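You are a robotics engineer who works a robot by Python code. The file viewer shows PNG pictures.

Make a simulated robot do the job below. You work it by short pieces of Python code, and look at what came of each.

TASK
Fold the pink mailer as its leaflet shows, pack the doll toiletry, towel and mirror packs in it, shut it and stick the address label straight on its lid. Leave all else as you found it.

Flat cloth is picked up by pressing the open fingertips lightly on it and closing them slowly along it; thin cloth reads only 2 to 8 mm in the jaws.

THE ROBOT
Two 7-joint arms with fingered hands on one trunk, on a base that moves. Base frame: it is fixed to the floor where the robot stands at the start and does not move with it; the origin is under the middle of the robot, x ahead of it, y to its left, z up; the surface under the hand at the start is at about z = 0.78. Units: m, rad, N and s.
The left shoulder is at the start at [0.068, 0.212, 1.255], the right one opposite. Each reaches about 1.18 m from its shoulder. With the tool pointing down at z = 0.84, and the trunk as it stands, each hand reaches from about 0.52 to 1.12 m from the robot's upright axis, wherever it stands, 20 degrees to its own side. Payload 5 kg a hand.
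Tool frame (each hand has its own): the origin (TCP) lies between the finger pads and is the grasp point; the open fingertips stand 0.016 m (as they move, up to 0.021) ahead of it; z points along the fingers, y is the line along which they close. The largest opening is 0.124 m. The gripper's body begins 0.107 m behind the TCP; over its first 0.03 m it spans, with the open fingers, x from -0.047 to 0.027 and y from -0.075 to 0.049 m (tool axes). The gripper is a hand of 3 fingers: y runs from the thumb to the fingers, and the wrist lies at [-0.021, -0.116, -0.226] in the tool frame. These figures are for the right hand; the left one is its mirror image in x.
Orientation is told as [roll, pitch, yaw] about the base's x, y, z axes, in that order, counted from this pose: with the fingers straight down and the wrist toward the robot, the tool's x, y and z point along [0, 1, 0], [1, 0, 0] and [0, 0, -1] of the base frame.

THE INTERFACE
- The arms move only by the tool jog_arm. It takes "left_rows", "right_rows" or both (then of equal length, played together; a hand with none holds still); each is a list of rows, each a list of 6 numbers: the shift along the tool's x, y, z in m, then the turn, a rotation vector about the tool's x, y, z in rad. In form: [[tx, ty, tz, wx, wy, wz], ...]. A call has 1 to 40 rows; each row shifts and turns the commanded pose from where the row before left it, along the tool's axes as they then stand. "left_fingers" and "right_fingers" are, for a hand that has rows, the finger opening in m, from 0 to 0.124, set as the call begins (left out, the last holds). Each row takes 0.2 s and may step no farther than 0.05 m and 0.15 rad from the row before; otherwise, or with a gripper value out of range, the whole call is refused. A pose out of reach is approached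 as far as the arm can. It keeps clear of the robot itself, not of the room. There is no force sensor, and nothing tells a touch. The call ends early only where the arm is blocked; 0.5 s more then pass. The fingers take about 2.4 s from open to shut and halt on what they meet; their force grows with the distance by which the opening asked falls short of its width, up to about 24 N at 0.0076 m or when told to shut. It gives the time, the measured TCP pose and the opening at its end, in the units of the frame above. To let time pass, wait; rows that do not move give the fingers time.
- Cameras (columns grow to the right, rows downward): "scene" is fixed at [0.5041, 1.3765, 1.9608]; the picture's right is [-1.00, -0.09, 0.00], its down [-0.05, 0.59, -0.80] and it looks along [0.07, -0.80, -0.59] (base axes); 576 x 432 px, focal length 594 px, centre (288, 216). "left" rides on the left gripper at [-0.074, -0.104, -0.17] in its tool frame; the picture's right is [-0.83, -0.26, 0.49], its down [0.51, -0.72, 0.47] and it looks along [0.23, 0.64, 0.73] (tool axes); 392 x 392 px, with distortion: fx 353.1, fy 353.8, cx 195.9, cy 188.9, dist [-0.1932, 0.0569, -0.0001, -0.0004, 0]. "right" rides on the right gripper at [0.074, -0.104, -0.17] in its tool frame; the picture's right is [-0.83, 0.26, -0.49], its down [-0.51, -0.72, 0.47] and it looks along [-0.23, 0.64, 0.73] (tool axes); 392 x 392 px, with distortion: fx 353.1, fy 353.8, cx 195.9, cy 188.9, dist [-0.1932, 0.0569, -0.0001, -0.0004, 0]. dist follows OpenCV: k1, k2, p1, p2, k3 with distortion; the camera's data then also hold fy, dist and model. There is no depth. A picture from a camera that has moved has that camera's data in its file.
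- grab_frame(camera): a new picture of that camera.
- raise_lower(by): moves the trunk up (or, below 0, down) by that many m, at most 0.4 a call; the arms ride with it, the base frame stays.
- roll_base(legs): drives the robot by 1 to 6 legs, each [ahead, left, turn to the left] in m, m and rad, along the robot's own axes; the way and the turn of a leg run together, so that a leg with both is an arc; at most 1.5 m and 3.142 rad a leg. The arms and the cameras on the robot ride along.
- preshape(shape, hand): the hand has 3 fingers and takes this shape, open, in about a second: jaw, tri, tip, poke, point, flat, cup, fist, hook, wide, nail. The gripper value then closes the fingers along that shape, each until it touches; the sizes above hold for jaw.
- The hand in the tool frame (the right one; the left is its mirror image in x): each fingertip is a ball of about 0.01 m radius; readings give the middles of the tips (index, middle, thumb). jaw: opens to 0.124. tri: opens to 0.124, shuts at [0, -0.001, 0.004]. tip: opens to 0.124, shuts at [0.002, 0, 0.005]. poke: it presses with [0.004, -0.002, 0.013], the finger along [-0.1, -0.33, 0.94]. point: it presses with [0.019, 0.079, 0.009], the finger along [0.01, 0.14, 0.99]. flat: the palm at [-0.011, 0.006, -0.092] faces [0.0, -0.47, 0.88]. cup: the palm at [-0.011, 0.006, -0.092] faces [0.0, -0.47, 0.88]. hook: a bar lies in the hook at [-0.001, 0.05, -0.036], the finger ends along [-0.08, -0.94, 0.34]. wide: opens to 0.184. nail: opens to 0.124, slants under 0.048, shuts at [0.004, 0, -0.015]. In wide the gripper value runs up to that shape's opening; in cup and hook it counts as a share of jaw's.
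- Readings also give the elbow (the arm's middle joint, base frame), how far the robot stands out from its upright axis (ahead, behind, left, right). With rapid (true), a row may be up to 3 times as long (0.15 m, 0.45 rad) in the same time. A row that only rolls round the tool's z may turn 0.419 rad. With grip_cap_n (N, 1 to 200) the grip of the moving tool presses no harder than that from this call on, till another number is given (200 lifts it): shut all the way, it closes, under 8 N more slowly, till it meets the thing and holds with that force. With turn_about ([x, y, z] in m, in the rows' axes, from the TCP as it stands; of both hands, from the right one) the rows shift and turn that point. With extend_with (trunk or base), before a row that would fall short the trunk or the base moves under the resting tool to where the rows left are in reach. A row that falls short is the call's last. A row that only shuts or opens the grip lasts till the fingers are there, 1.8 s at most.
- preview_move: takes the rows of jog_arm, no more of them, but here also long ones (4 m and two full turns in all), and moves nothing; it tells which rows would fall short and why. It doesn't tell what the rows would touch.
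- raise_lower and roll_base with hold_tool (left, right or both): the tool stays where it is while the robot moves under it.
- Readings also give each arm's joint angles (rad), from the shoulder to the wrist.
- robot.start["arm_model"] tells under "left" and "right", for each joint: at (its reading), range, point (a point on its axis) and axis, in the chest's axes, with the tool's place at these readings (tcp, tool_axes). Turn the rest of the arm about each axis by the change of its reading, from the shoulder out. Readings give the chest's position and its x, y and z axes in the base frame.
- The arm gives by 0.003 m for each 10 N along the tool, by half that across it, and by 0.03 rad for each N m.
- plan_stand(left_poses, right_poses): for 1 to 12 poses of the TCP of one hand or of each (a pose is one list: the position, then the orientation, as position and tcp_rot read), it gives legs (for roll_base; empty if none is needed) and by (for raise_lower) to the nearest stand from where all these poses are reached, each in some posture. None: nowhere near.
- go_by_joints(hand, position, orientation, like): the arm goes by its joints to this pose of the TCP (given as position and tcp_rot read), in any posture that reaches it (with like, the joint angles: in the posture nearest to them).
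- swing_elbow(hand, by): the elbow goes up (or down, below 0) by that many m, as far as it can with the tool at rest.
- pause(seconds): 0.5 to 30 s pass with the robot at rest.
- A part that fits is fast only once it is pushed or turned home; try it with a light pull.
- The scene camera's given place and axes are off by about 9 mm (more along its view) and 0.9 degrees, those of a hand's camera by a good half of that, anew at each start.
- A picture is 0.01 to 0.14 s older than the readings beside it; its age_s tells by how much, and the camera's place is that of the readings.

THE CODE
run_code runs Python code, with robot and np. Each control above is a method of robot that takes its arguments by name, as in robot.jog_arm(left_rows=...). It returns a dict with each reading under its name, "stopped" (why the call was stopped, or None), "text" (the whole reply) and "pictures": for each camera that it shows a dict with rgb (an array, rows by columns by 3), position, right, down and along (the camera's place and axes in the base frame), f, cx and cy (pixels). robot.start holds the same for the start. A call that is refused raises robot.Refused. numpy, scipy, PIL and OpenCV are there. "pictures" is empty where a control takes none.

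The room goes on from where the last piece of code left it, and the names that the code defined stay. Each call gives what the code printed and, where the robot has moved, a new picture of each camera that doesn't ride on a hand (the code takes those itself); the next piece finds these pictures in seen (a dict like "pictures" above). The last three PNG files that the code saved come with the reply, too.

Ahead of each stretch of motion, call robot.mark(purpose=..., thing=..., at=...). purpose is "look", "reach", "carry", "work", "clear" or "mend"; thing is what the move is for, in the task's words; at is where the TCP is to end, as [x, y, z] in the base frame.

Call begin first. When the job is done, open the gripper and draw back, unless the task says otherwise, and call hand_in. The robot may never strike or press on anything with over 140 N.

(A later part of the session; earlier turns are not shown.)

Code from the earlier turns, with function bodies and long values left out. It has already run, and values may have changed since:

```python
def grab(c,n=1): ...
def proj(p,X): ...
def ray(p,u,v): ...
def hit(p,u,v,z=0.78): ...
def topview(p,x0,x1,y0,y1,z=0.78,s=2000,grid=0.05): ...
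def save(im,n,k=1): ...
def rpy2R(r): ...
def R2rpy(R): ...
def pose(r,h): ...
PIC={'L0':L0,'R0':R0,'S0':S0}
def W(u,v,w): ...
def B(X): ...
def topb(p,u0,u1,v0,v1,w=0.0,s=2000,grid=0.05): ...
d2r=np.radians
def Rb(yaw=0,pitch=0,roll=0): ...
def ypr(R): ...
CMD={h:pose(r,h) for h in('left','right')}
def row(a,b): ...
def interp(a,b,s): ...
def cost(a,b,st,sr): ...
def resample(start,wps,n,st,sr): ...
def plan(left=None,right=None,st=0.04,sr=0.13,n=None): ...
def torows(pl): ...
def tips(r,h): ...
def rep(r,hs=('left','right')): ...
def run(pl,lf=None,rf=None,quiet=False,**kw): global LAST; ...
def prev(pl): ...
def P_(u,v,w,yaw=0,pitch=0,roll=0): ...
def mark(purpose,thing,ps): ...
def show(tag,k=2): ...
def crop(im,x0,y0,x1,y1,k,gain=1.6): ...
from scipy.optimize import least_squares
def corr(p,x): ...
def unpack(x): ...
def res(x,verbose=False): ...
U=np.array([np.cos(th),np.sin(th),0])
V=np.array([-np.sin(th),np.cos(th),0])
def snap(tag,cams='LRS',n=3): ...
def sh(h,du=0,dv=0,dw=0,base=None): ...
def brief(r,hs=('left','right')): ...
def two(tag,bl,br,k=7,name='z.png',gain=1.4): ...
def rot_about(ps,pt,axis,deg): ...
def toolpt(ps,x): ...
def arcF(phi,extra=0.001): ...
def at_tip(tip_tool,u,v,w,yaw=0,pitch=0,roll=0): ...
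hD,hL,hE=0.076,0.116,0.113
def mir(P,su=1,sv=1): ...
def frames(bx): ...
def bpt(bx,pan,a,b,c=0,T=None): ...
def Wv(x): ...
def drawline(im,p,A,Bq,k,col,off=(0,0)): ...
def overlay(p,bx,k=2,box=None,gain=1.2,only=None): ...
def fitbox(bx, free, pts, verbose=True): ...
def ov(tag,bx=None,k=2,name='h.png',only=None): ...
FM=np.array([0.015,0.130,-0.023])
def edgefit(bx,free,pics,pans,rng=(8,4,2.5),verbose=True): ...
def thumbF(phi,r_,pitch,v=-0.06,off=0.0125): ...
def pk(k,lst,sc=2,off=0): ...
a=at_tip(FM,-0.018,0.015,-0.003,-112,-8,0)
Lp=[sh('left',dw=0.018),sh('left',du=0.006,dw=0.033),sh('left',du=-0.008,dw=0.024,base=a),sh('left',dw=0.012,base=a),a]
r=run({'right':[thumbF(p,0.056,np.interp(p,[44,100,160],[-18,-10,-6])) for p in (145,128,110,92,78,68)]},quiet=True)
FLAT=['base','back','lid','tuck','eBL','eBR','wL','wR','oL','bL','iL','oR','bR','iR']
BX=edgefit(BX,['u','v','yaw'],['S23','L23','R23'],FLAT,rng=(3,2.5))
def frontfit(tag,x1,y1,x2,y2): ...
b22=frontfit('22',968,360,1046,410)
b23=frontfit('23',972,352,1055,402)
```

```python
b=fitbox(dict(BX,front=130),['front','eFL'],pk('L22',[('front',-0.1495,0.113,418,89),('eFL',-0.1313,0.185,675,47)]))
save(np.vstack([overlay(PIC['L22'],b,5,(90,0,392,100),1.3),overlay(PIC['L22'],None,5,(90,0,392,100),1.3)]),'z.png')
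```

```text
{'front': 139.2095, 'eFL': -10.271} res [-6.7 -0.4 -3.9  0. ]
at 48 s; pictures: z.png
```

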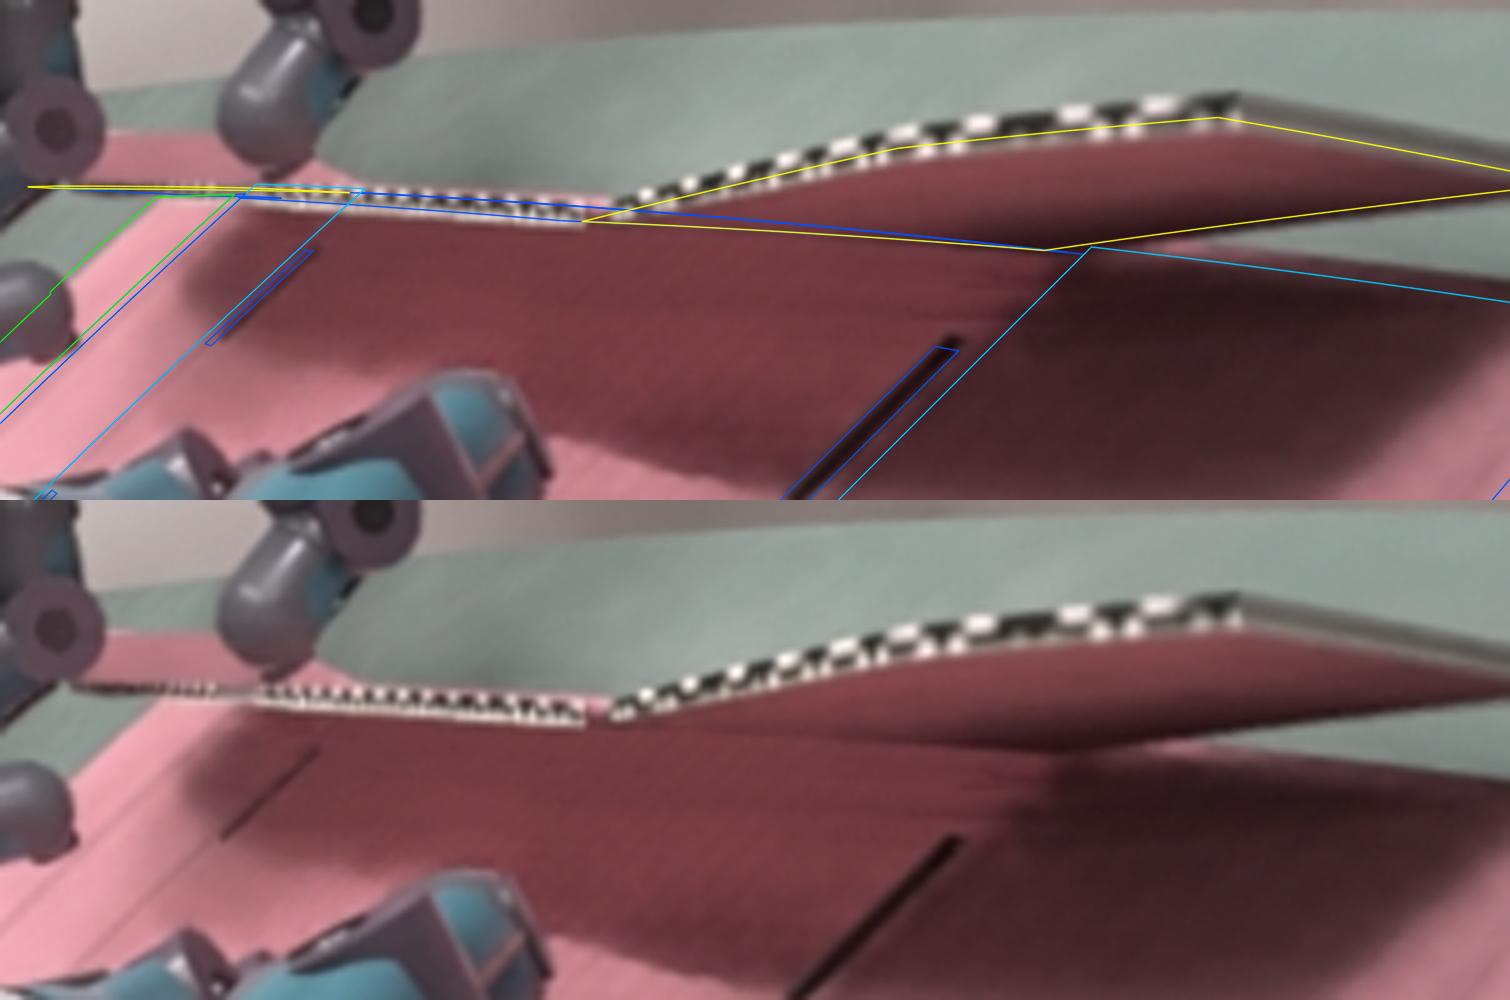

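```python
L=CMD['left']
ph=(62,76,90,104,118,130,140,147)
r=run({'right':[thumbF(p,0.060,np.interp(p,[44,100,160],[-18,-10,-6])) for p in ph],'left':[sh('left',dw=-min(0.012,0.006*(i+1)),base=L) for i in range(len(ph))]},quiet=True); brief(r); snap('24')
for i in range(3):
    r=robot.pause(seconds=6); LAST=r; brief(r,('right',))
snap('25')
r=run({'right':[thumbF(p,0.058,np.interp(p,[44,100,160],[-18,-10,-6])) for p in (135,120,105,90,76,64)]},quiet=True); brief(r); snap('26')
BX=edgefit(BX,['u','v','yaw'],['S26','L26','R26'],FLAT,rng=(5,3,2.5))
ov('25',dict(BX,front=140),name='h2.png'); ov('26',dict(BX,front=75))
```

```text
l cmd [ 0.0151  0.137  -0.0559] err [ 1.1 -3.2 13.6] rot [-4.3  0.9  0.6] o 0.0 ft [[-16.6, 119.4, -30.1], [16.9, 131.6, -25.4], [-50.9, 69.6, -58.4]] w [12.4 10.8 28.9]
r cmd [-0.0532 -0.0601  0.0329] err [-3.  -0.5  5.7] rot [-0.   0.1  0.3] o 0.042 ft [[2.8, 29.7, -14.9], [-12.6, -3.9, -56.0], [2.2, -30.3, -17.1]] w [56.9 93.8 52. ]
r cmd [-0.0532 -0.0601  0.0329] err [-3.2 -0.9  5.6] rot [-0.   0.1  0.3] o 0.0419 ft [[2.8, 29.7, -14.9], [-12.6, -3.9, -56.0], [4.0, -30.9, -16.4]] w [56.8 93.7 51.1]
r cmd [-0.0532 -0.0601  0.0329] err [-3.  -1.   5.7] rot [-0.   0.1  0.4] o 0.041 ft [[2.8, 29.7, -14.9], [-12.6, -3.9, -56.0], [4.0, -30.9, -16.4]] w [56.9 93.8 51.2]
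r cmd [-0.0532 -0.0601  0.0329] err [-3.1 -0.9  5.3] rot [-0.   0.1  0.4] o 0.0411 ft [[2.8, 29.7, -14.9], [-12.6, -3.9, -56.0], [4.0, -30.9, -16.4]] w [56.5 93.4 50.8]
l cmd [ 0.0151  0.137  -0.0559] err [ 2.4 -3.6 12.9] rot [-4.5  1.1  0.8] o 0.0002 ft [[-16.1, 118.9, -30.0], [14.9, 130.6, -23.8], [-50.9, 69.6, -58.4]] w [12.   8.9 28.6]
r cmd [-0.1319 -0.0613  0.0412] err [-0.4 -0.5  2.3] rot [-0.1 -0.2 -0.1] o 0.0405 ft [[2.8, 29.7, -14.9], [-12.6, -3.9, -56.0], [2.6, -30.9, -16.0]] w [65.7 96.5 50.7]
{'u': -0.0506, 'v': 0.001, 'yaw': 2.3683} n 272 med res 0.74
at 70 s; pictures: scene, h2.png, h.png
```

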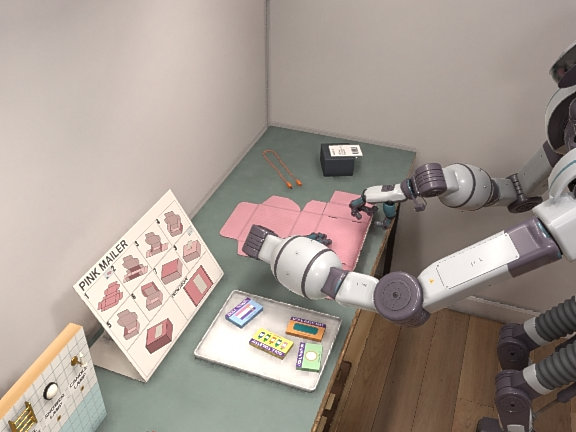

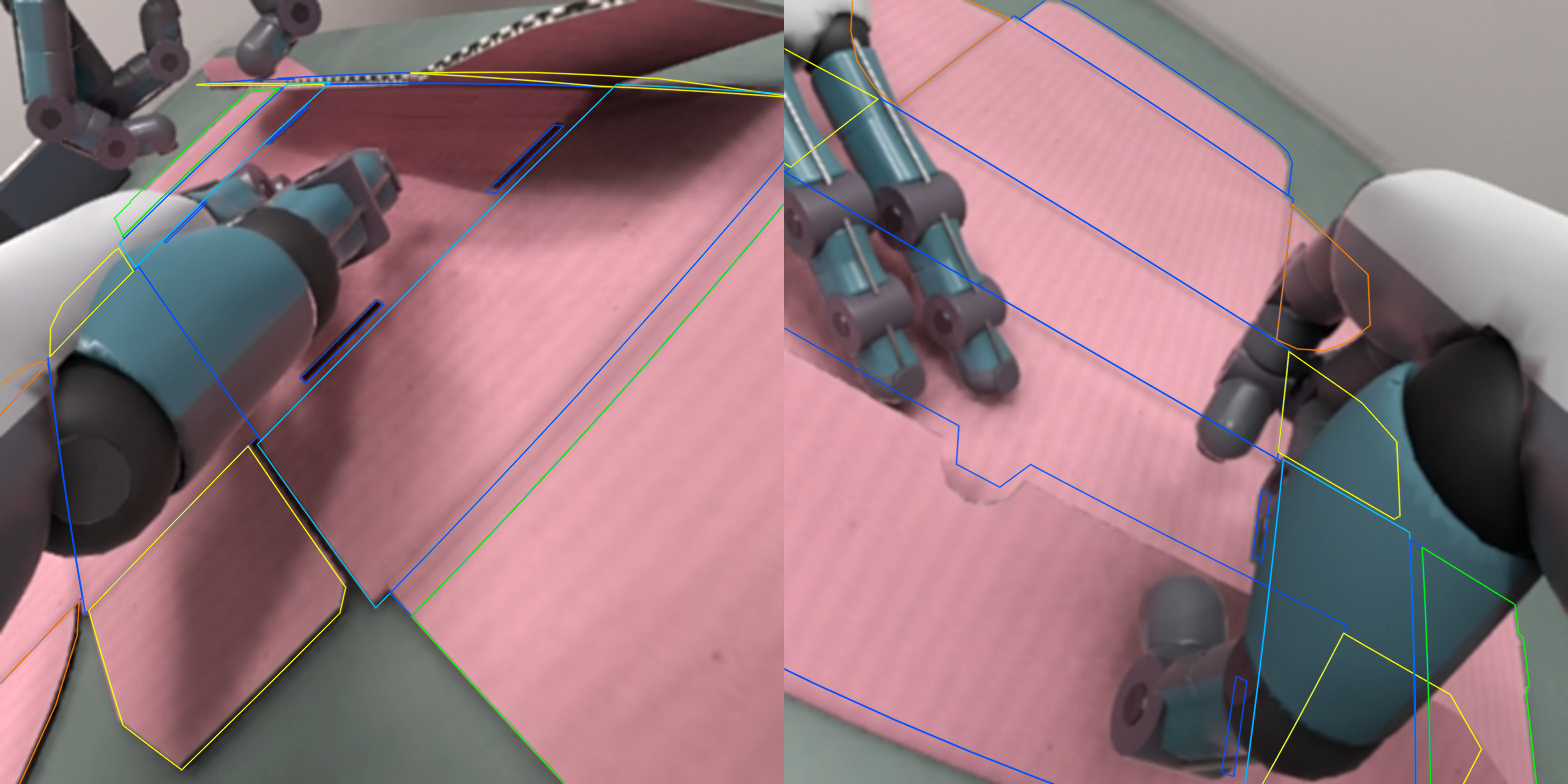

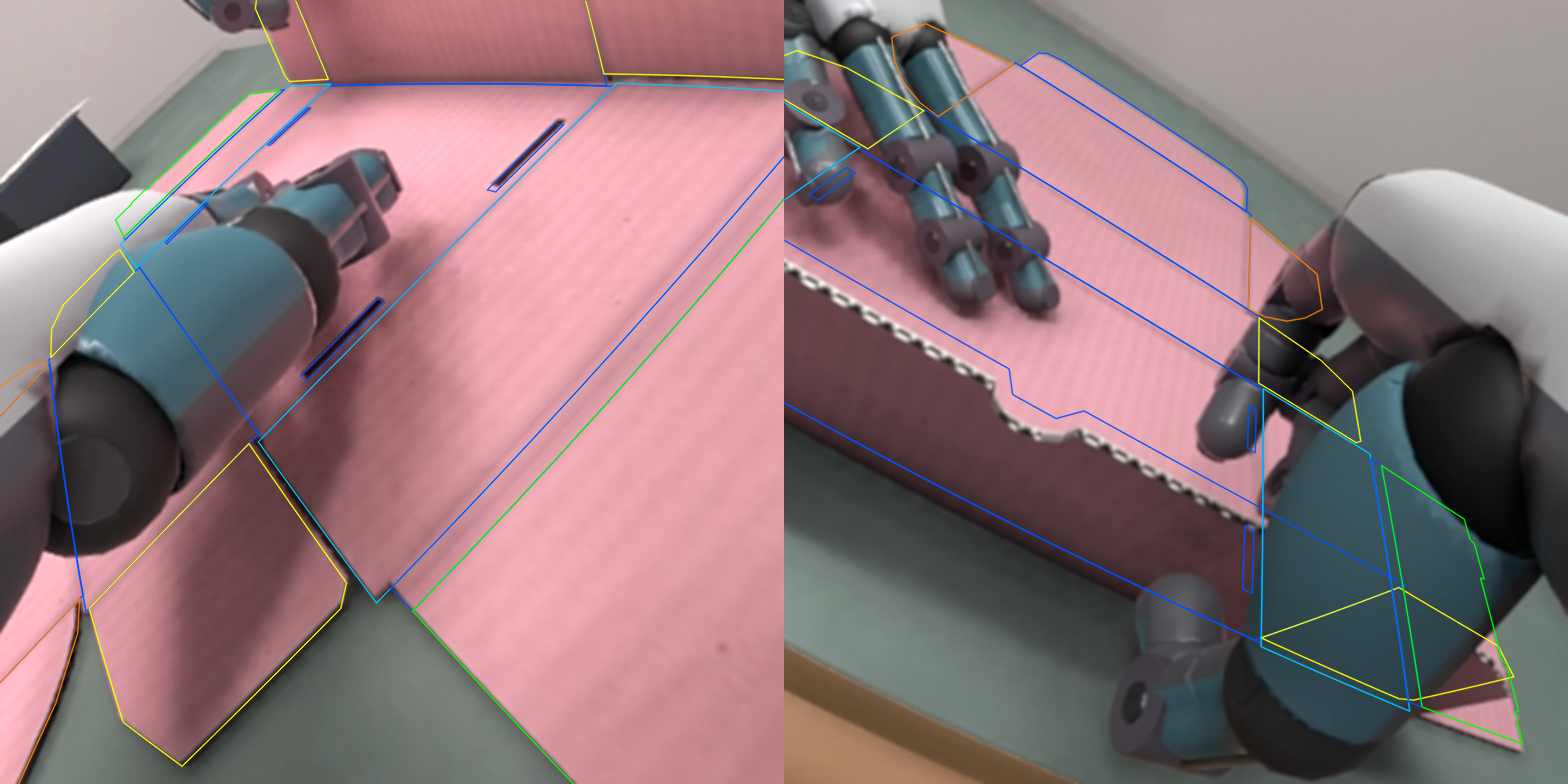

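```python
b26=frontfit('26',993,382,1078,432); BX['front']=b26['front']
S=PIC['S1']
bl=B(hit(S,291/2,764/2,0.781)); br=B(hit(S,449/2,546/2,0.781)); print('leaflet bottom',bl,br)
def f(x):
    e=(br-bl)/np.linalg.norm(br-bl); n=np.cross([0,0,1.],e); up=x[0]*n+x[1]*np.array([0,0,1.])
    return np.r_[proj(S,Wv(bl+up))-[146/2,571/2],proj(S,Wv(br+up))-[341/2,378/2]]
s=least_squares(f,[0.1,0.2]); print(s.x,s.fun)
for n,(x,y) in dict(a=(300/6+185,60/6+280),b=(940/6+185,235/6+280),c=(770/6+185,662/6+280),d=(58/6+185,440/6+280)).items(): print('tray',B(hit(S,x,y,0.795)))
def tri(lst):
    A=np.zeros((3,3));b=np.zeros(3)
    for k,x,y in lst:
        d=ray(PIC[k],x,y); M=np.eye(3)-np.outer(d,d); A+=M; b+=M@PIC[k]['position']
    X=np.linalg.solve(A,b); return B(X),[ (proj(PIC[k],X)-[x,y]).round(1) for k,x,y in lst]
print('label TL',tri([('R0',178/2,590/2),('R1',(1070-784)/2,109/2),('S0',300+31.2,125+31.2)]))
print('label TR',tri([('R0',350/2,638/2),('R1',(1171-784)/2,142/2),('S0',300+28.7,125+20.5)]))
print('label BL',tri([('R1',(1068-784)/2,238/2),('S0',300+62.8,125+30.8)]))
print('label BR',tri([('R1',(1186-784)/2,272/2),('S0',300+59,125+20)]))
print('stand',tri([('R0',148/2,516/2),('R1',(1043-784)/2,78/2)]),tri([('R0',394/2,596/2),('R1',(1188-784)/2,130/2)]))
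```

```text
{'front': 70.5877} res [ 2.2  2.3 -0.  -0.5]
leaflet bottom [0.2238 0.6962 0.001 ] [0.212  0.2721 0.001 ]
[0.1486 0.2623] [-0.5402  0.687   0.538  -0.656 ]
tray [0.1466 0.3406 0.015 ]
tray [-0.1662  0.343   0.015 ]
tray [-0.1666  0.5877  0.015 ]
tray [0.1472 0.5855 0.015 ]
label TL (array([ 0.0787, -0.3678,  0.0731]), [array([ 1. , -0.7]), array([ 0. , -0.3]), array([0.3, 0.2])])
label TR (array([ 0.1098, -0.4363,  0.0755]), [array([ 0. , -0.6]), array([0.2, 0.1]), array([0.1, 0.1])])
label BL (array([-0.0263, -0.4144,  0.0725]), [array([-0.2,  0.2]), array([-0. , -0.1])])
label BR (array([ 0.0059, -0.4847,  0.073 ]), [array([ 0.3, -0.2]), array([0.1, 0.1])])
stand (array([ 0.0934, -0.3393,  0.0713]), [array([0.7, 0.5]), array([-0.5, -0.3])]) (array([ 0.1399, -0.4431,  0.0734]), [array([-1.1, -0.3]), array([0.7, 0.1])])
at 70 s; pictures: none, as the robot has not moved
```

```python
def rel(u,v,w,bx=None):
    bx=bx or BX; c,s=np.cos(d2r(bx['yaw'])),np.sin(d2r(bx['yaw'])); return np.array([bx['u']+c*u-s*v,bx['v']+s*u+c*v,w])
def unrel(X,bx=None):
    bx=bx or BX; c,s=np.cos(d2r(bx['yaw'])),np.sin(d2r(bx['yaw'])); X=np.asarray(X); a=X[...,0]-bx['u'];b=X[...,1]-bx['v']; return np.stack([c*a+s*b,-s*a+c*b,X[...,2]],-1)
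def T_(tip,u,v,w,yaw=0,pitch=0,roll=0): return at_tip(tip,*rel(u,v,w),yaw+BX['yaw'],pitch,roll)
O3=np.zeros(3)
def wallpt(phi,r_,off=0,back=False):
    c,s=np.cos(d2r(phi)),np.sin(d2r(phi)); k=1 if back else -1
    return k*(hD+r_*c+off*s), 0.0015+r_*s-off*c
uu,ww=wallpt(70.5,0.056)
Lw=[sh('left',dw=0.03),T_(FM,0.08,0.10,0.04,-112,-10),T_(FM,0.135,0.225,0.028,-110,-12)]
Rw_=[sh('right',du=-0.006,dw=0.05),T_(O3,uu-0.016,0.035,ww+0.045,0,-20)]
pl=plan(left=Lw,right=Rw_,st=0.03); x=prev(pl)
mark('reach','pink mailer front wall',T_(O3,uu,0.035,ww,0,-20))
run(pl,quiet=True); r=robot.preshape(shape='jaw',hand='right'); LAST=r; rep(r)
snap('27'); BX=edgefit(BX,['u','v','yaw'],['S27','L27','R27'],FLAT,rng=(5,3,2.5)); ov('27',BX)
```

```text
left hand would fall short: row 9 (row 9: the arm is stretched; short by 0.023 m and 0.0 rad; the last pose is in reach with the trunk moved by -0.05 m; with extend_with the robot looks for a place from which the rows are in reach)
left fingertips at the last pose, as now bent (base frame): [[0.64, 0.09, 0.814], [0.659, 0.062, 0.811], [0.64, 0.155, 0.831]]
right fingertips at the last pose, as now bent (base frame): [[0.402, -0.072, 0.905], [0.353, -0.077, 0.932], [0.345, -0.059, 0.885]]
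t 73.8 stopped None
left [ 0.0897  0.3348 -0.0173] [-107.8  -11.5    0.1] err mm [ -8.1 -17.7   4.2] deg 0.6 open 0.0002 elbow [-0.25  0.38  0.32] q [1.632, 0.274, -0.866, 0.175, 1.667, -1.728, -2.101]
   tips [[0.0405, 0.2345, 0.0357], [0.0662, 0.2129, 0.032], [0.0238, 0.2965, 0.0537]]
right [-0.1636  0.0324  0.1006] [  2.6 -19.7   0.2] err mm [-1.   1.   1.3] deg 0.4 open 0.1193 elbow [-0.55 -0.32  0.04] q [0.67, 0.389, -0.714, 2.354, -0.239, -1.529, 0.764]
   tips [[-0.0961, 0.0438, 0.1206], [-0.099, 0.0196, 0.1187], [-0.2289, 0.0302, 0.0734]]
{'u': -0.0519, 'v': 0.01, 'yaw': 2.1519} n 355 med res 0.92
at 74 s; pictures: scene, h.png
```

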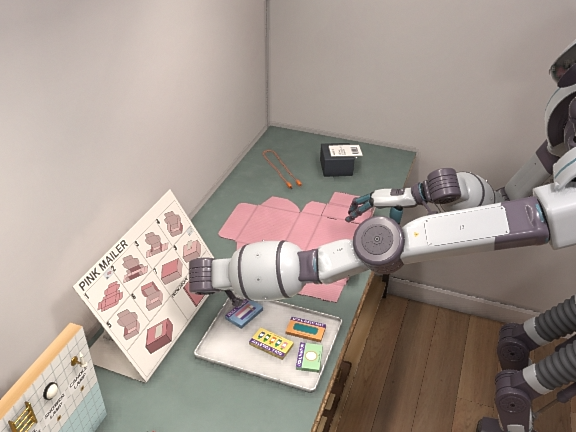

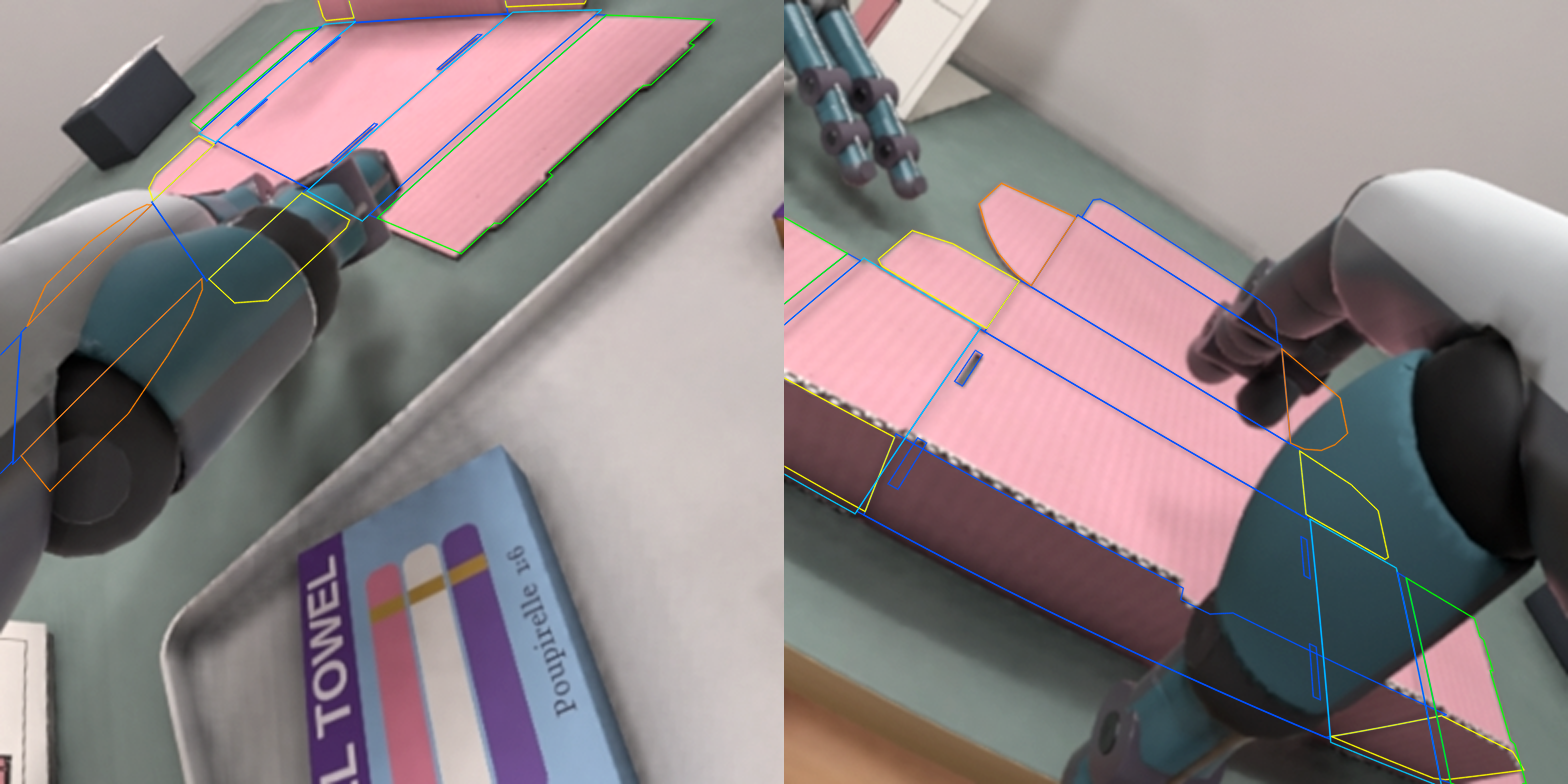

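```python
CMD['left']=pose(LAST,'left')
uu,ww=wallpt(70.5,0.060)
r=run(plan(right=[T_(O3,uu-0.006,0.035,ww+0.016,0,-20),T_(O3,uu,0.035,ww,0,-20)],st=0.012),rf=0.03,quiet=True)
r=run({'right':[CMD['right']]},rf=0.0,grip_cap_n=12,quiet=True); brief(r)
snap('28'); ov('28',BX)
```

```text
l cmd [ 0.0897  0.3348 -0.0173] err [-0.1 -0.  -0.1] rot [-0.1  0.  -0. ] o 0.0002 ft [[-16.1, 118.9, -30.0], [14.9, 130.6, -23.8], [-50.9, 69.6, -58.4]] w [35.8 32.1 53.7]
r cmd [-0.1492  0.0414  0.0581] err [-0.1 -0.1  1.1] rot [ 0.   0.2 -0.1] o 0.0012 ft [[8.3, 6.9, 3.8], [-14.8, 6.8, 4.7], [-0.9, -12.1, 3.1]] w [58.  57.1 52.2]
at 77 s; pictures: scene, h.png
```

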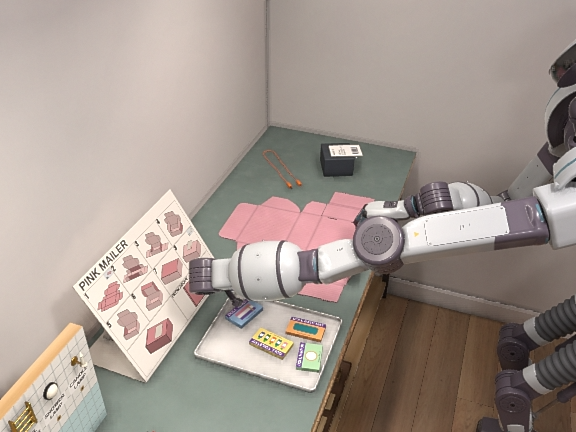

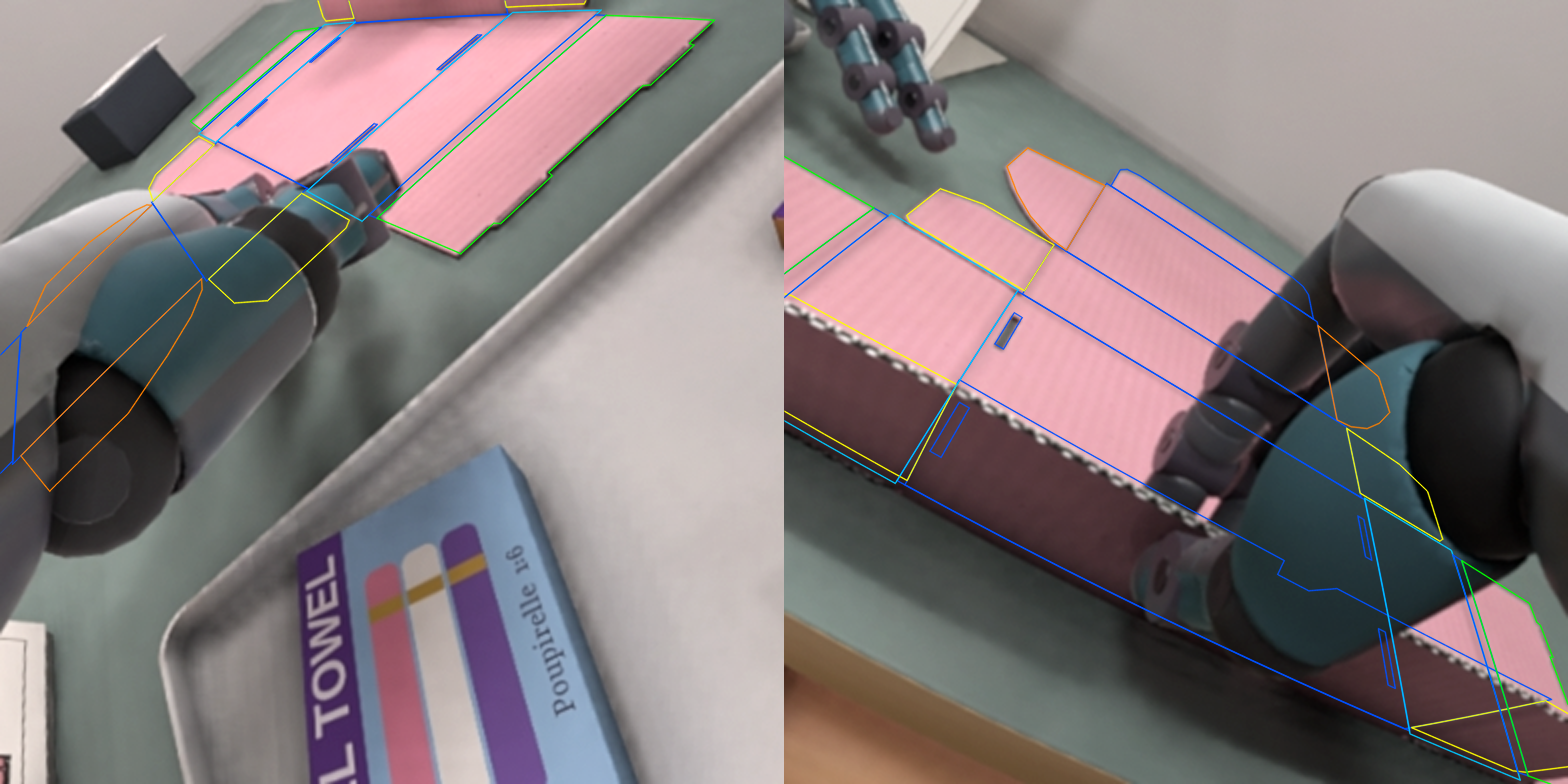

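```python
def bV(bx=None):
    bx=bx or BX; return -np.sin(d2r(bx['yaw']))*U+np.cos(d2r(bx['yaw']))*V
def bU(bx=None):
    bx=bx or BX; return np.cos(d2r(bx['yaw']))*U+np.sin(d2r(bx['yaw']))*V
G0=CMD['right']; HF=Wv(rel(-hD,0,0.001))
def rock(d): return rot_about(G0,HF,bV(),-d)
pl={'right':[rock(d) for d in (4,9,15,21,27,32)]}; x=prev(pl)
if 'every row' in x['text']:
    mark('work','pink mailer back wall',pl['right'][-1])
    r=run(pl,quiet=True); brief(r); snap('29')
    def tilted(t,**k):
        c=rel(-hD+hD*np.cos(d2r(t)),0,0); return dict(BX,u=c[0],v=c[1],w=hD*np.sin(d2r(t)),pitch=-t,**k)
    b=tilted(18,front=56); ov('29',b); save(overlay(PIC['S29'],b,5,(190,140,420,310),1.0),'z.png')
```

```text
every row is in reach
right fingertips at the last pose, as now bent (base frame): [[0.377, -0.051, 0.823], [0.373, -0.074, 0.823], [0.363, -0.056, 0.809]]
l cmd [ 0.0897  0.3348 -0.0173] err [-0.3 -0.3  0.2] rot [-0.1  0.  -0. ] o 0.0002 ft [[-16.1, 118.9, -30.0], [14.9, 130.6, -23.8], [-50.9, 69.6, -58.4]] w [36.1 32.4 54. ]
r cmd [-0.1763  0.0404  0.0388] err [-1.2  0.2  1.7] rot [-0.2  0.1  0.3] o 0.0002 ft [[9.2, 6.5, 4.1], [-15.2, 6.6, 4.5], [-0.9, -12.1, 3.1]] w [43.1 43.  29.1]
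at 79 s; pictures: scene, h.png, z.png
```

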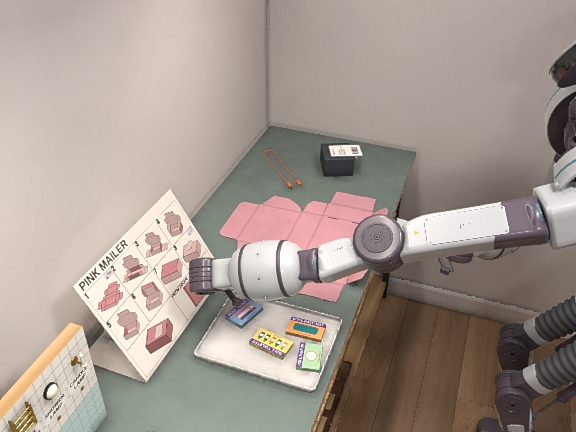

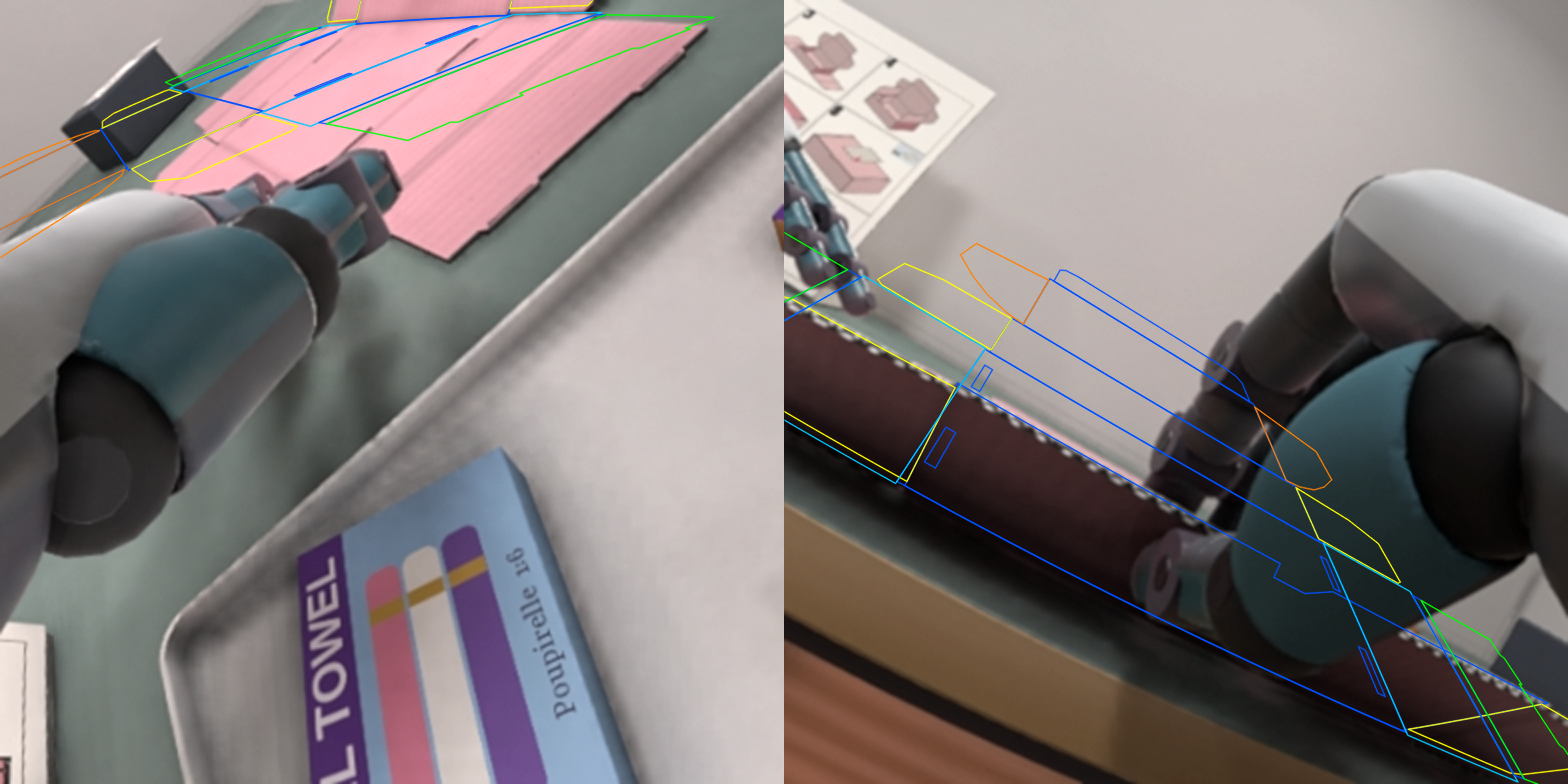

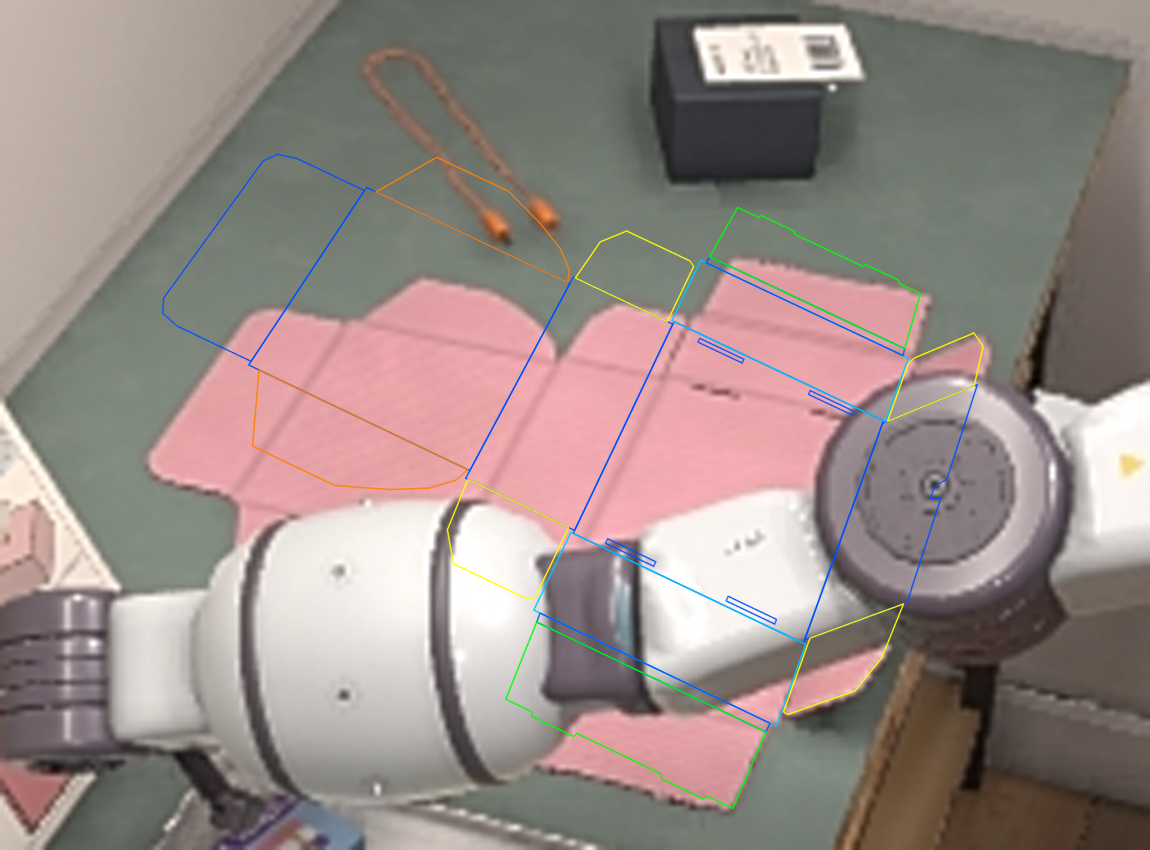

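```python
HT=Wv(rel(0.364,0,0.001))
def ramp(beta,d=0): return rot_about(rock(d),HT,bV(),beta)
pl={'right':[ramp(b_,d) for b_,d in ((0.5,25),(2,19),(4.5,14),(7.5,10),(10.5,6),(13.5,3),(16.5,1),(18.5,0),(19,0))]}; x=prev(pl)
if 'every row' in x['text']:
    mark('work','pink mailer back wall',pl['right'][-1])
    r=run(pl,quiet=True); brief(r); snap('30')
    def ramped(t,**k):
        c=rel(0.364-0.364*np.cos(d2r(t)),0,0); return dict(BX,u=c[0],v=c[1],w=0.364*np.sin(d2r(t)),pitch=t,**k)
    b=ramped(19); ov('30',b); save(overlay(PIC['S30'],b,5,(190,140,420,310),1.0),'z.png')
```

```text
every row is in reach
right fingertips at the last pose, as now bent (base frame): [[0.446, -0.066, 0.982], [0.44, -0.089, 0.981], [0.425, -0.07, 0.983]]
l cmd [ 0.0897  0.3348 -0.0173] err [-0.2 -0.1 -0.2] rot [-0.2  0.2 -0. ] o 0.0002 ft [[-16.1, 118.9, -30.0], [14.9, 130.6, -23.8], [-50.9, 69.6, -58.4]] w [36.  32.3 53.8]
r cmd [-0.1056  0.043   0.2047] err [-0.8 -1.4  1.3] rot [-0.   0.   0.3] o 0.0 ft [[9.2, 6.5, 4.1], [-14.9, 5.8, 5.7], [1.5, -12.3, 3.1]] w [202.  200.4 202.7]
at 81 s; pictures: scene, h.png, z.png
```

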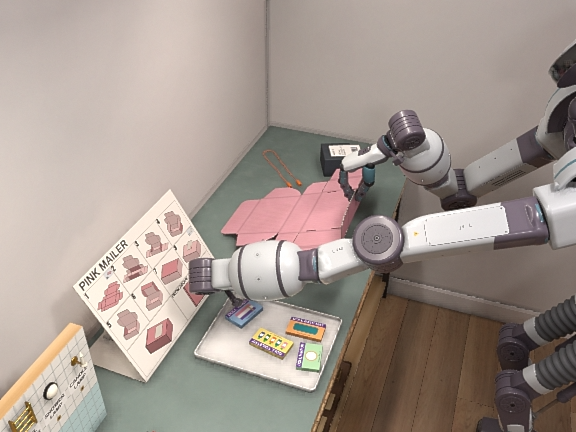

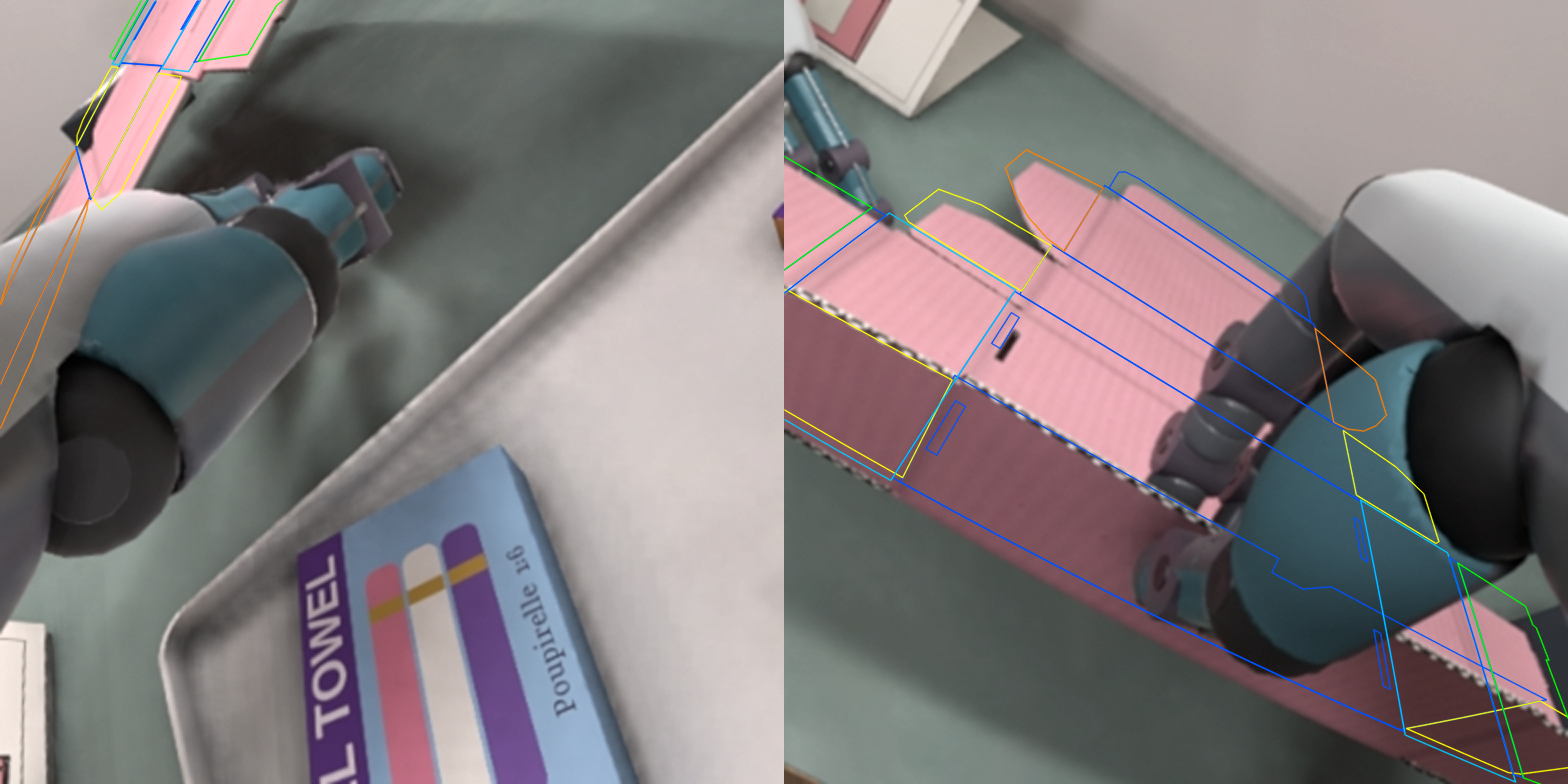

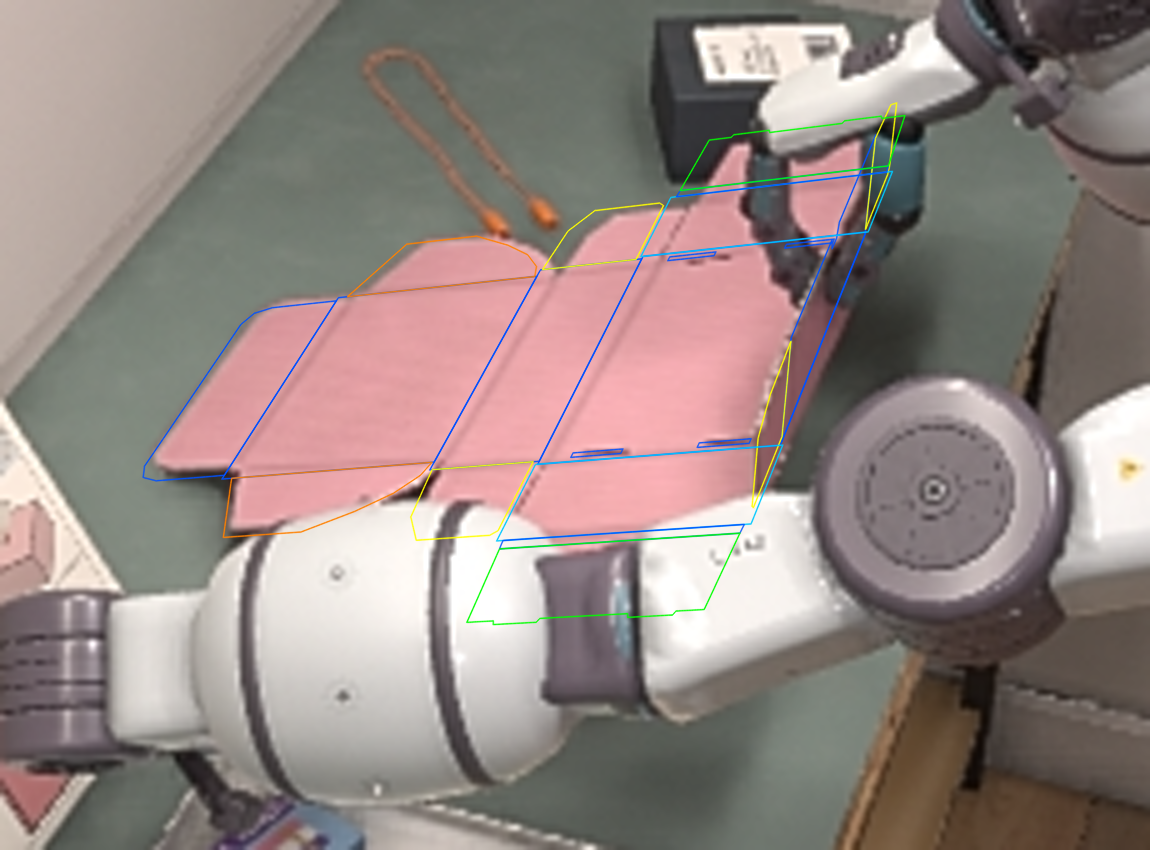

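```python
def sk(k,lst,sc=5,o=(190,140)): return [(k,n,a,b,x/sc+o[0],y/sc+o[1]) for n,a,b,x,y in lst]
pts=pk('R30',[('base',0.04,0.1093,1008,346),('wL',0.2683,0.1685,1033,164),('wL',0.2146,0.1685,1015,181),('eBL',0.1313,0.185,943,204),('base',-0.076,0.113,895,492)],off=784)
pts+=pk('L30',[('iL',0.0702,0.2662,249,68),('oL',0.0775,0.191,199,75)])
pts+=sk('S30',[('base',0.04,-0.1093,708,261),('wL',0.2683,0.1685,232,528),('wR',0.2683,-0.1685,418,243),('tuck',0.364,0.083,153,456),('iR',0.0702,-0.2662,732,147),('base',0.0783,0.1136,548,463)])
b30=fitbox(dict(ramped(19),back=2,lid=2,tuck=0),['u','v','w','yaw','pitch','roll','back','lid'],pts)
for n,a,c in [('back',0.076,0.113),('back',0.1485,0.113),('eBL',0.08,0.185),('eBL',0.1313,0.185),('wL',0.2146,0.1685),('iL',0.0702,0.2662),('base',-0.076,0.04),('base',-0.076,-0.1),('tuck',0.364,0)]: print(n,a,c,bpt(b30,n,a,c))
print(tips(LAST,'left'),tips(LAST,'right'))
```

```text
{'u': -0.0393, 'v': 0.0079, 'w': 0.1153, 'yaw': 0.3397, 'pitch': 19.9514, 'roll': 0.0527, 'back': -0.4993, 'lid': 2.8919} res [-0.5 -0.9  1.5 -1.  -1.   0.2  0.5  0.   0.5  0.3  0.8 -0.4 -0.9  1.   0.3  0.1  0.3  0.7  2.3  0.1  1.2  0.   0.3 -0.1 -0.7  0.3]
back 0.076 0.113 [0.0315 0.1213 0.0917]
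back 0.1485 0.113 [0.0994 0.1217 0.0663]
eBL 0.08 0.185 [0.0348 0.1933 0.0903]
eBL 0.1313 0.185 [0.0829 0.1936 0.0724]
wL 0.2146 0.1685 [0.1621 0.1776 0.0464]
iL 0.0702 0.2662 [0.0252 0.2745 0.0938]
base -0.076 0.04 [-0.111   0.0475  0.1435]
base -0.076 -0.1 [-0.1102 -0.0925  0.1434]
tuck 0.364 0 [0.3055 0.0099 0.0012]
[[0.0405 0.2345 0.036 ]
 [0.0661 0.2129 0.0323]
 [0.0239 0.2966 0.0538]] [[-0.1002  0.0511  0.202 ]
 [-0.0998  0.027   0.2004]
 [-0.1187  0.0426  0.2027]]
at 81 s; pictures: none, as the robot has not moved
```

```python
TJ=np.array([0.0,-0.003,0.004])
Lw=[at_tip(FM,0.07,0.19,0.02,-110,-14),at_tip(FM,0.072,0.075,0.018,-112,-15)]
pl=plan(left=Lw,st=0.025); x=prev(pl)
assert 'every row' in x['text']
mark('reach','pink mailer back wall',pl['left'][-1])
r=run(pl,quiet=True); brief(r); print(tips(r,'left')); snap('31'); ov('31',b30); save(overlay(PIC['S31'],b30,5,(190,140,420,310),1.0),'z.png')
```

```text
left hand would fall short: row 1, 2 (row 1: the arm is stretched; short by 0.023 m and 0.052 rad; the last pose is in reach with the trunk moved by -0.05 m; with extend_with the robot looks for a place from which the rows are in reach)
left fingertips at the last pose, as now bent (base frame): [[0.602, -0.057, 0.802], [0.619, -0.086, 0.799], [0.607, 0.008, 0.816]]
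Traceback (most recent call last):
  File "code40", line 5, in <module>
    assert 'every row' in x['text']
           ^^^^^^^^^^^^^^^^^^^^^^^^
AssertionError
at 81 s; pictures: scene
```

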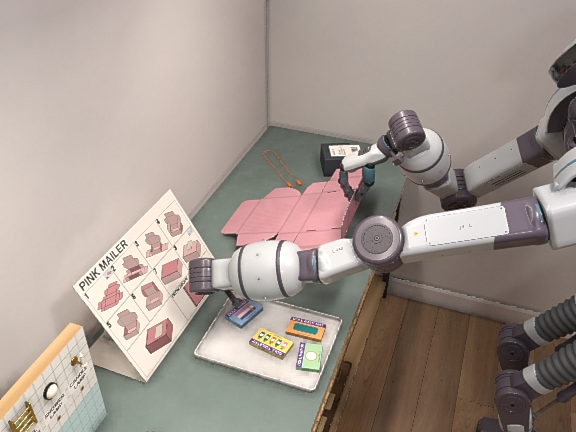

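```python
Lw=[at_tip(FM,0.064,0.18,0.026,-107,-11.5),at_tip(FM,0.066,0.13,0.019,-108,-13),at_tip(FM,0.072,0.075,0.018,-112,-15)]
pl=plan(left=Lw,st=0.025); x=prev(pl)
assert 'every row' in x['text']
mark('reach','pink mailer back wall',pl['left'][-1])
r=run(pl,quiet=True); rep(r); snap('31'); ov('31',b30); save(overlay(PIC['S31'],b30,5,(190,140,420,310),1.0),'z.png')
```

```text
left hand would fall short: row 5, 6 (row 5: the arm is stretched; short by 0.02 m and 0.017 rad; the last pose is in reach with the trunk moved by -0.05 m; with extend_with the robot looks for a place from which the rows are in reach)
left fingertips at the last pose, as now bent (base frame): [[0.602, -0.057, 0.802], [0.619, -0.087, 0.799], [0.607, 0.008, 0.816]]
Traceback (most recent call last):
  File "code41", line 4, in <module>
    assert 'every row' in x['text']
           ^^^^^^^^^^^^^^^^^^^^^^^^
AssertionError
at 81 s; pictures: scene
```

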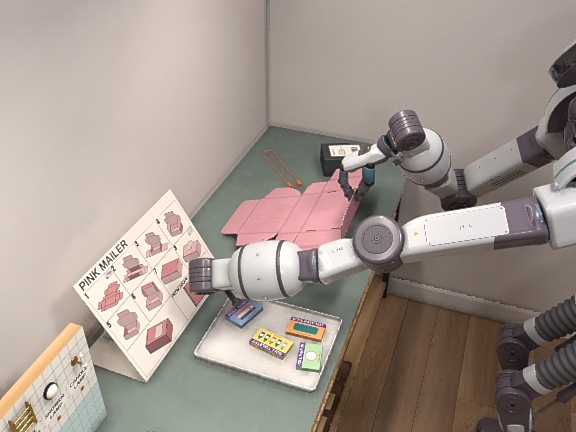

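```python
Lw=[at_tip(FM,0.052,0.18,0.026,-107,-11.5),at_tip(FM,0.046,0.13,0.019,-108,-13),at_tip(FM,0.047,0.075,0.018,-111,-15)]
pl=plan(left=Lw,st=0.022); n=len(pl['left']); pl['right']=[sh('right',du=-0.025*min(1,(i+1)/3)) for i in range(n)]; x=prev(pl)
assert 'every row' in x['text']
mark('reach','pink mailer back wall',pl['left'][-1])
r=run(pl,quiet=True); rep(r); snap('31'); b31=dict(b30,u=b30['u']-0.025); ov('31',b31); save(overlay(PIC['S31'],b31,5,(190,140,420,310),1.0),'z.png')
```

```text
every row is in reach
left fingertips at the last pose, as now bent (base frame): [[0.577, -0.051, 0.802], [0.595, -0.08, 0.799], [0.581, 0.014, 0.816]]
right fingertips at the last pose, as now bent (base frame): [[0.422, -0.059, 0.982], [0.415, -0.084, 0.981], [0.401, -0.063, 0.983]]
t 83.0 stopped None
left [ 0.0771  0.1923 -0.0364] [-110.9  -15.1   -0.2] err mm [1.2 0.3 1.5] deg 0.2 open 0.0002 elbow [-0.27  0.36  0.26] q [1.506, 0.239, -0.85, 0.482, 1.709, -1.648, -1.887]
   tips [[0.024, 0.098, 0.0235], [0.0483, 0.0749, 0.0205], [0.0112, 0.1618, 0.0383]]
right [-0.1318  0.0416  0.2072] [ 2.4 -1.1 -0.1] err mm [-1.3 -1.4  2.5] deg 0.3 open 0.0 elbow [-0.37 -0.29  0.13] q [1.107, 0.33, -0.674, 2.246, 0.283, -2.007, 0.815]
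   tips [[-0.1256, 0.0511, 0.2032], [-0.1266, 0.0258, 0.2026], [-0.1441, 0.0426, 0.2039]]
EXTRA ["left joints allow a turn about the tool's z of: [0.0, -4.363]", "right joints allow a turn about the tool's z of: [0.0, -4.363]"]
at 83 s; pictures: scene, h.png, z.png
```

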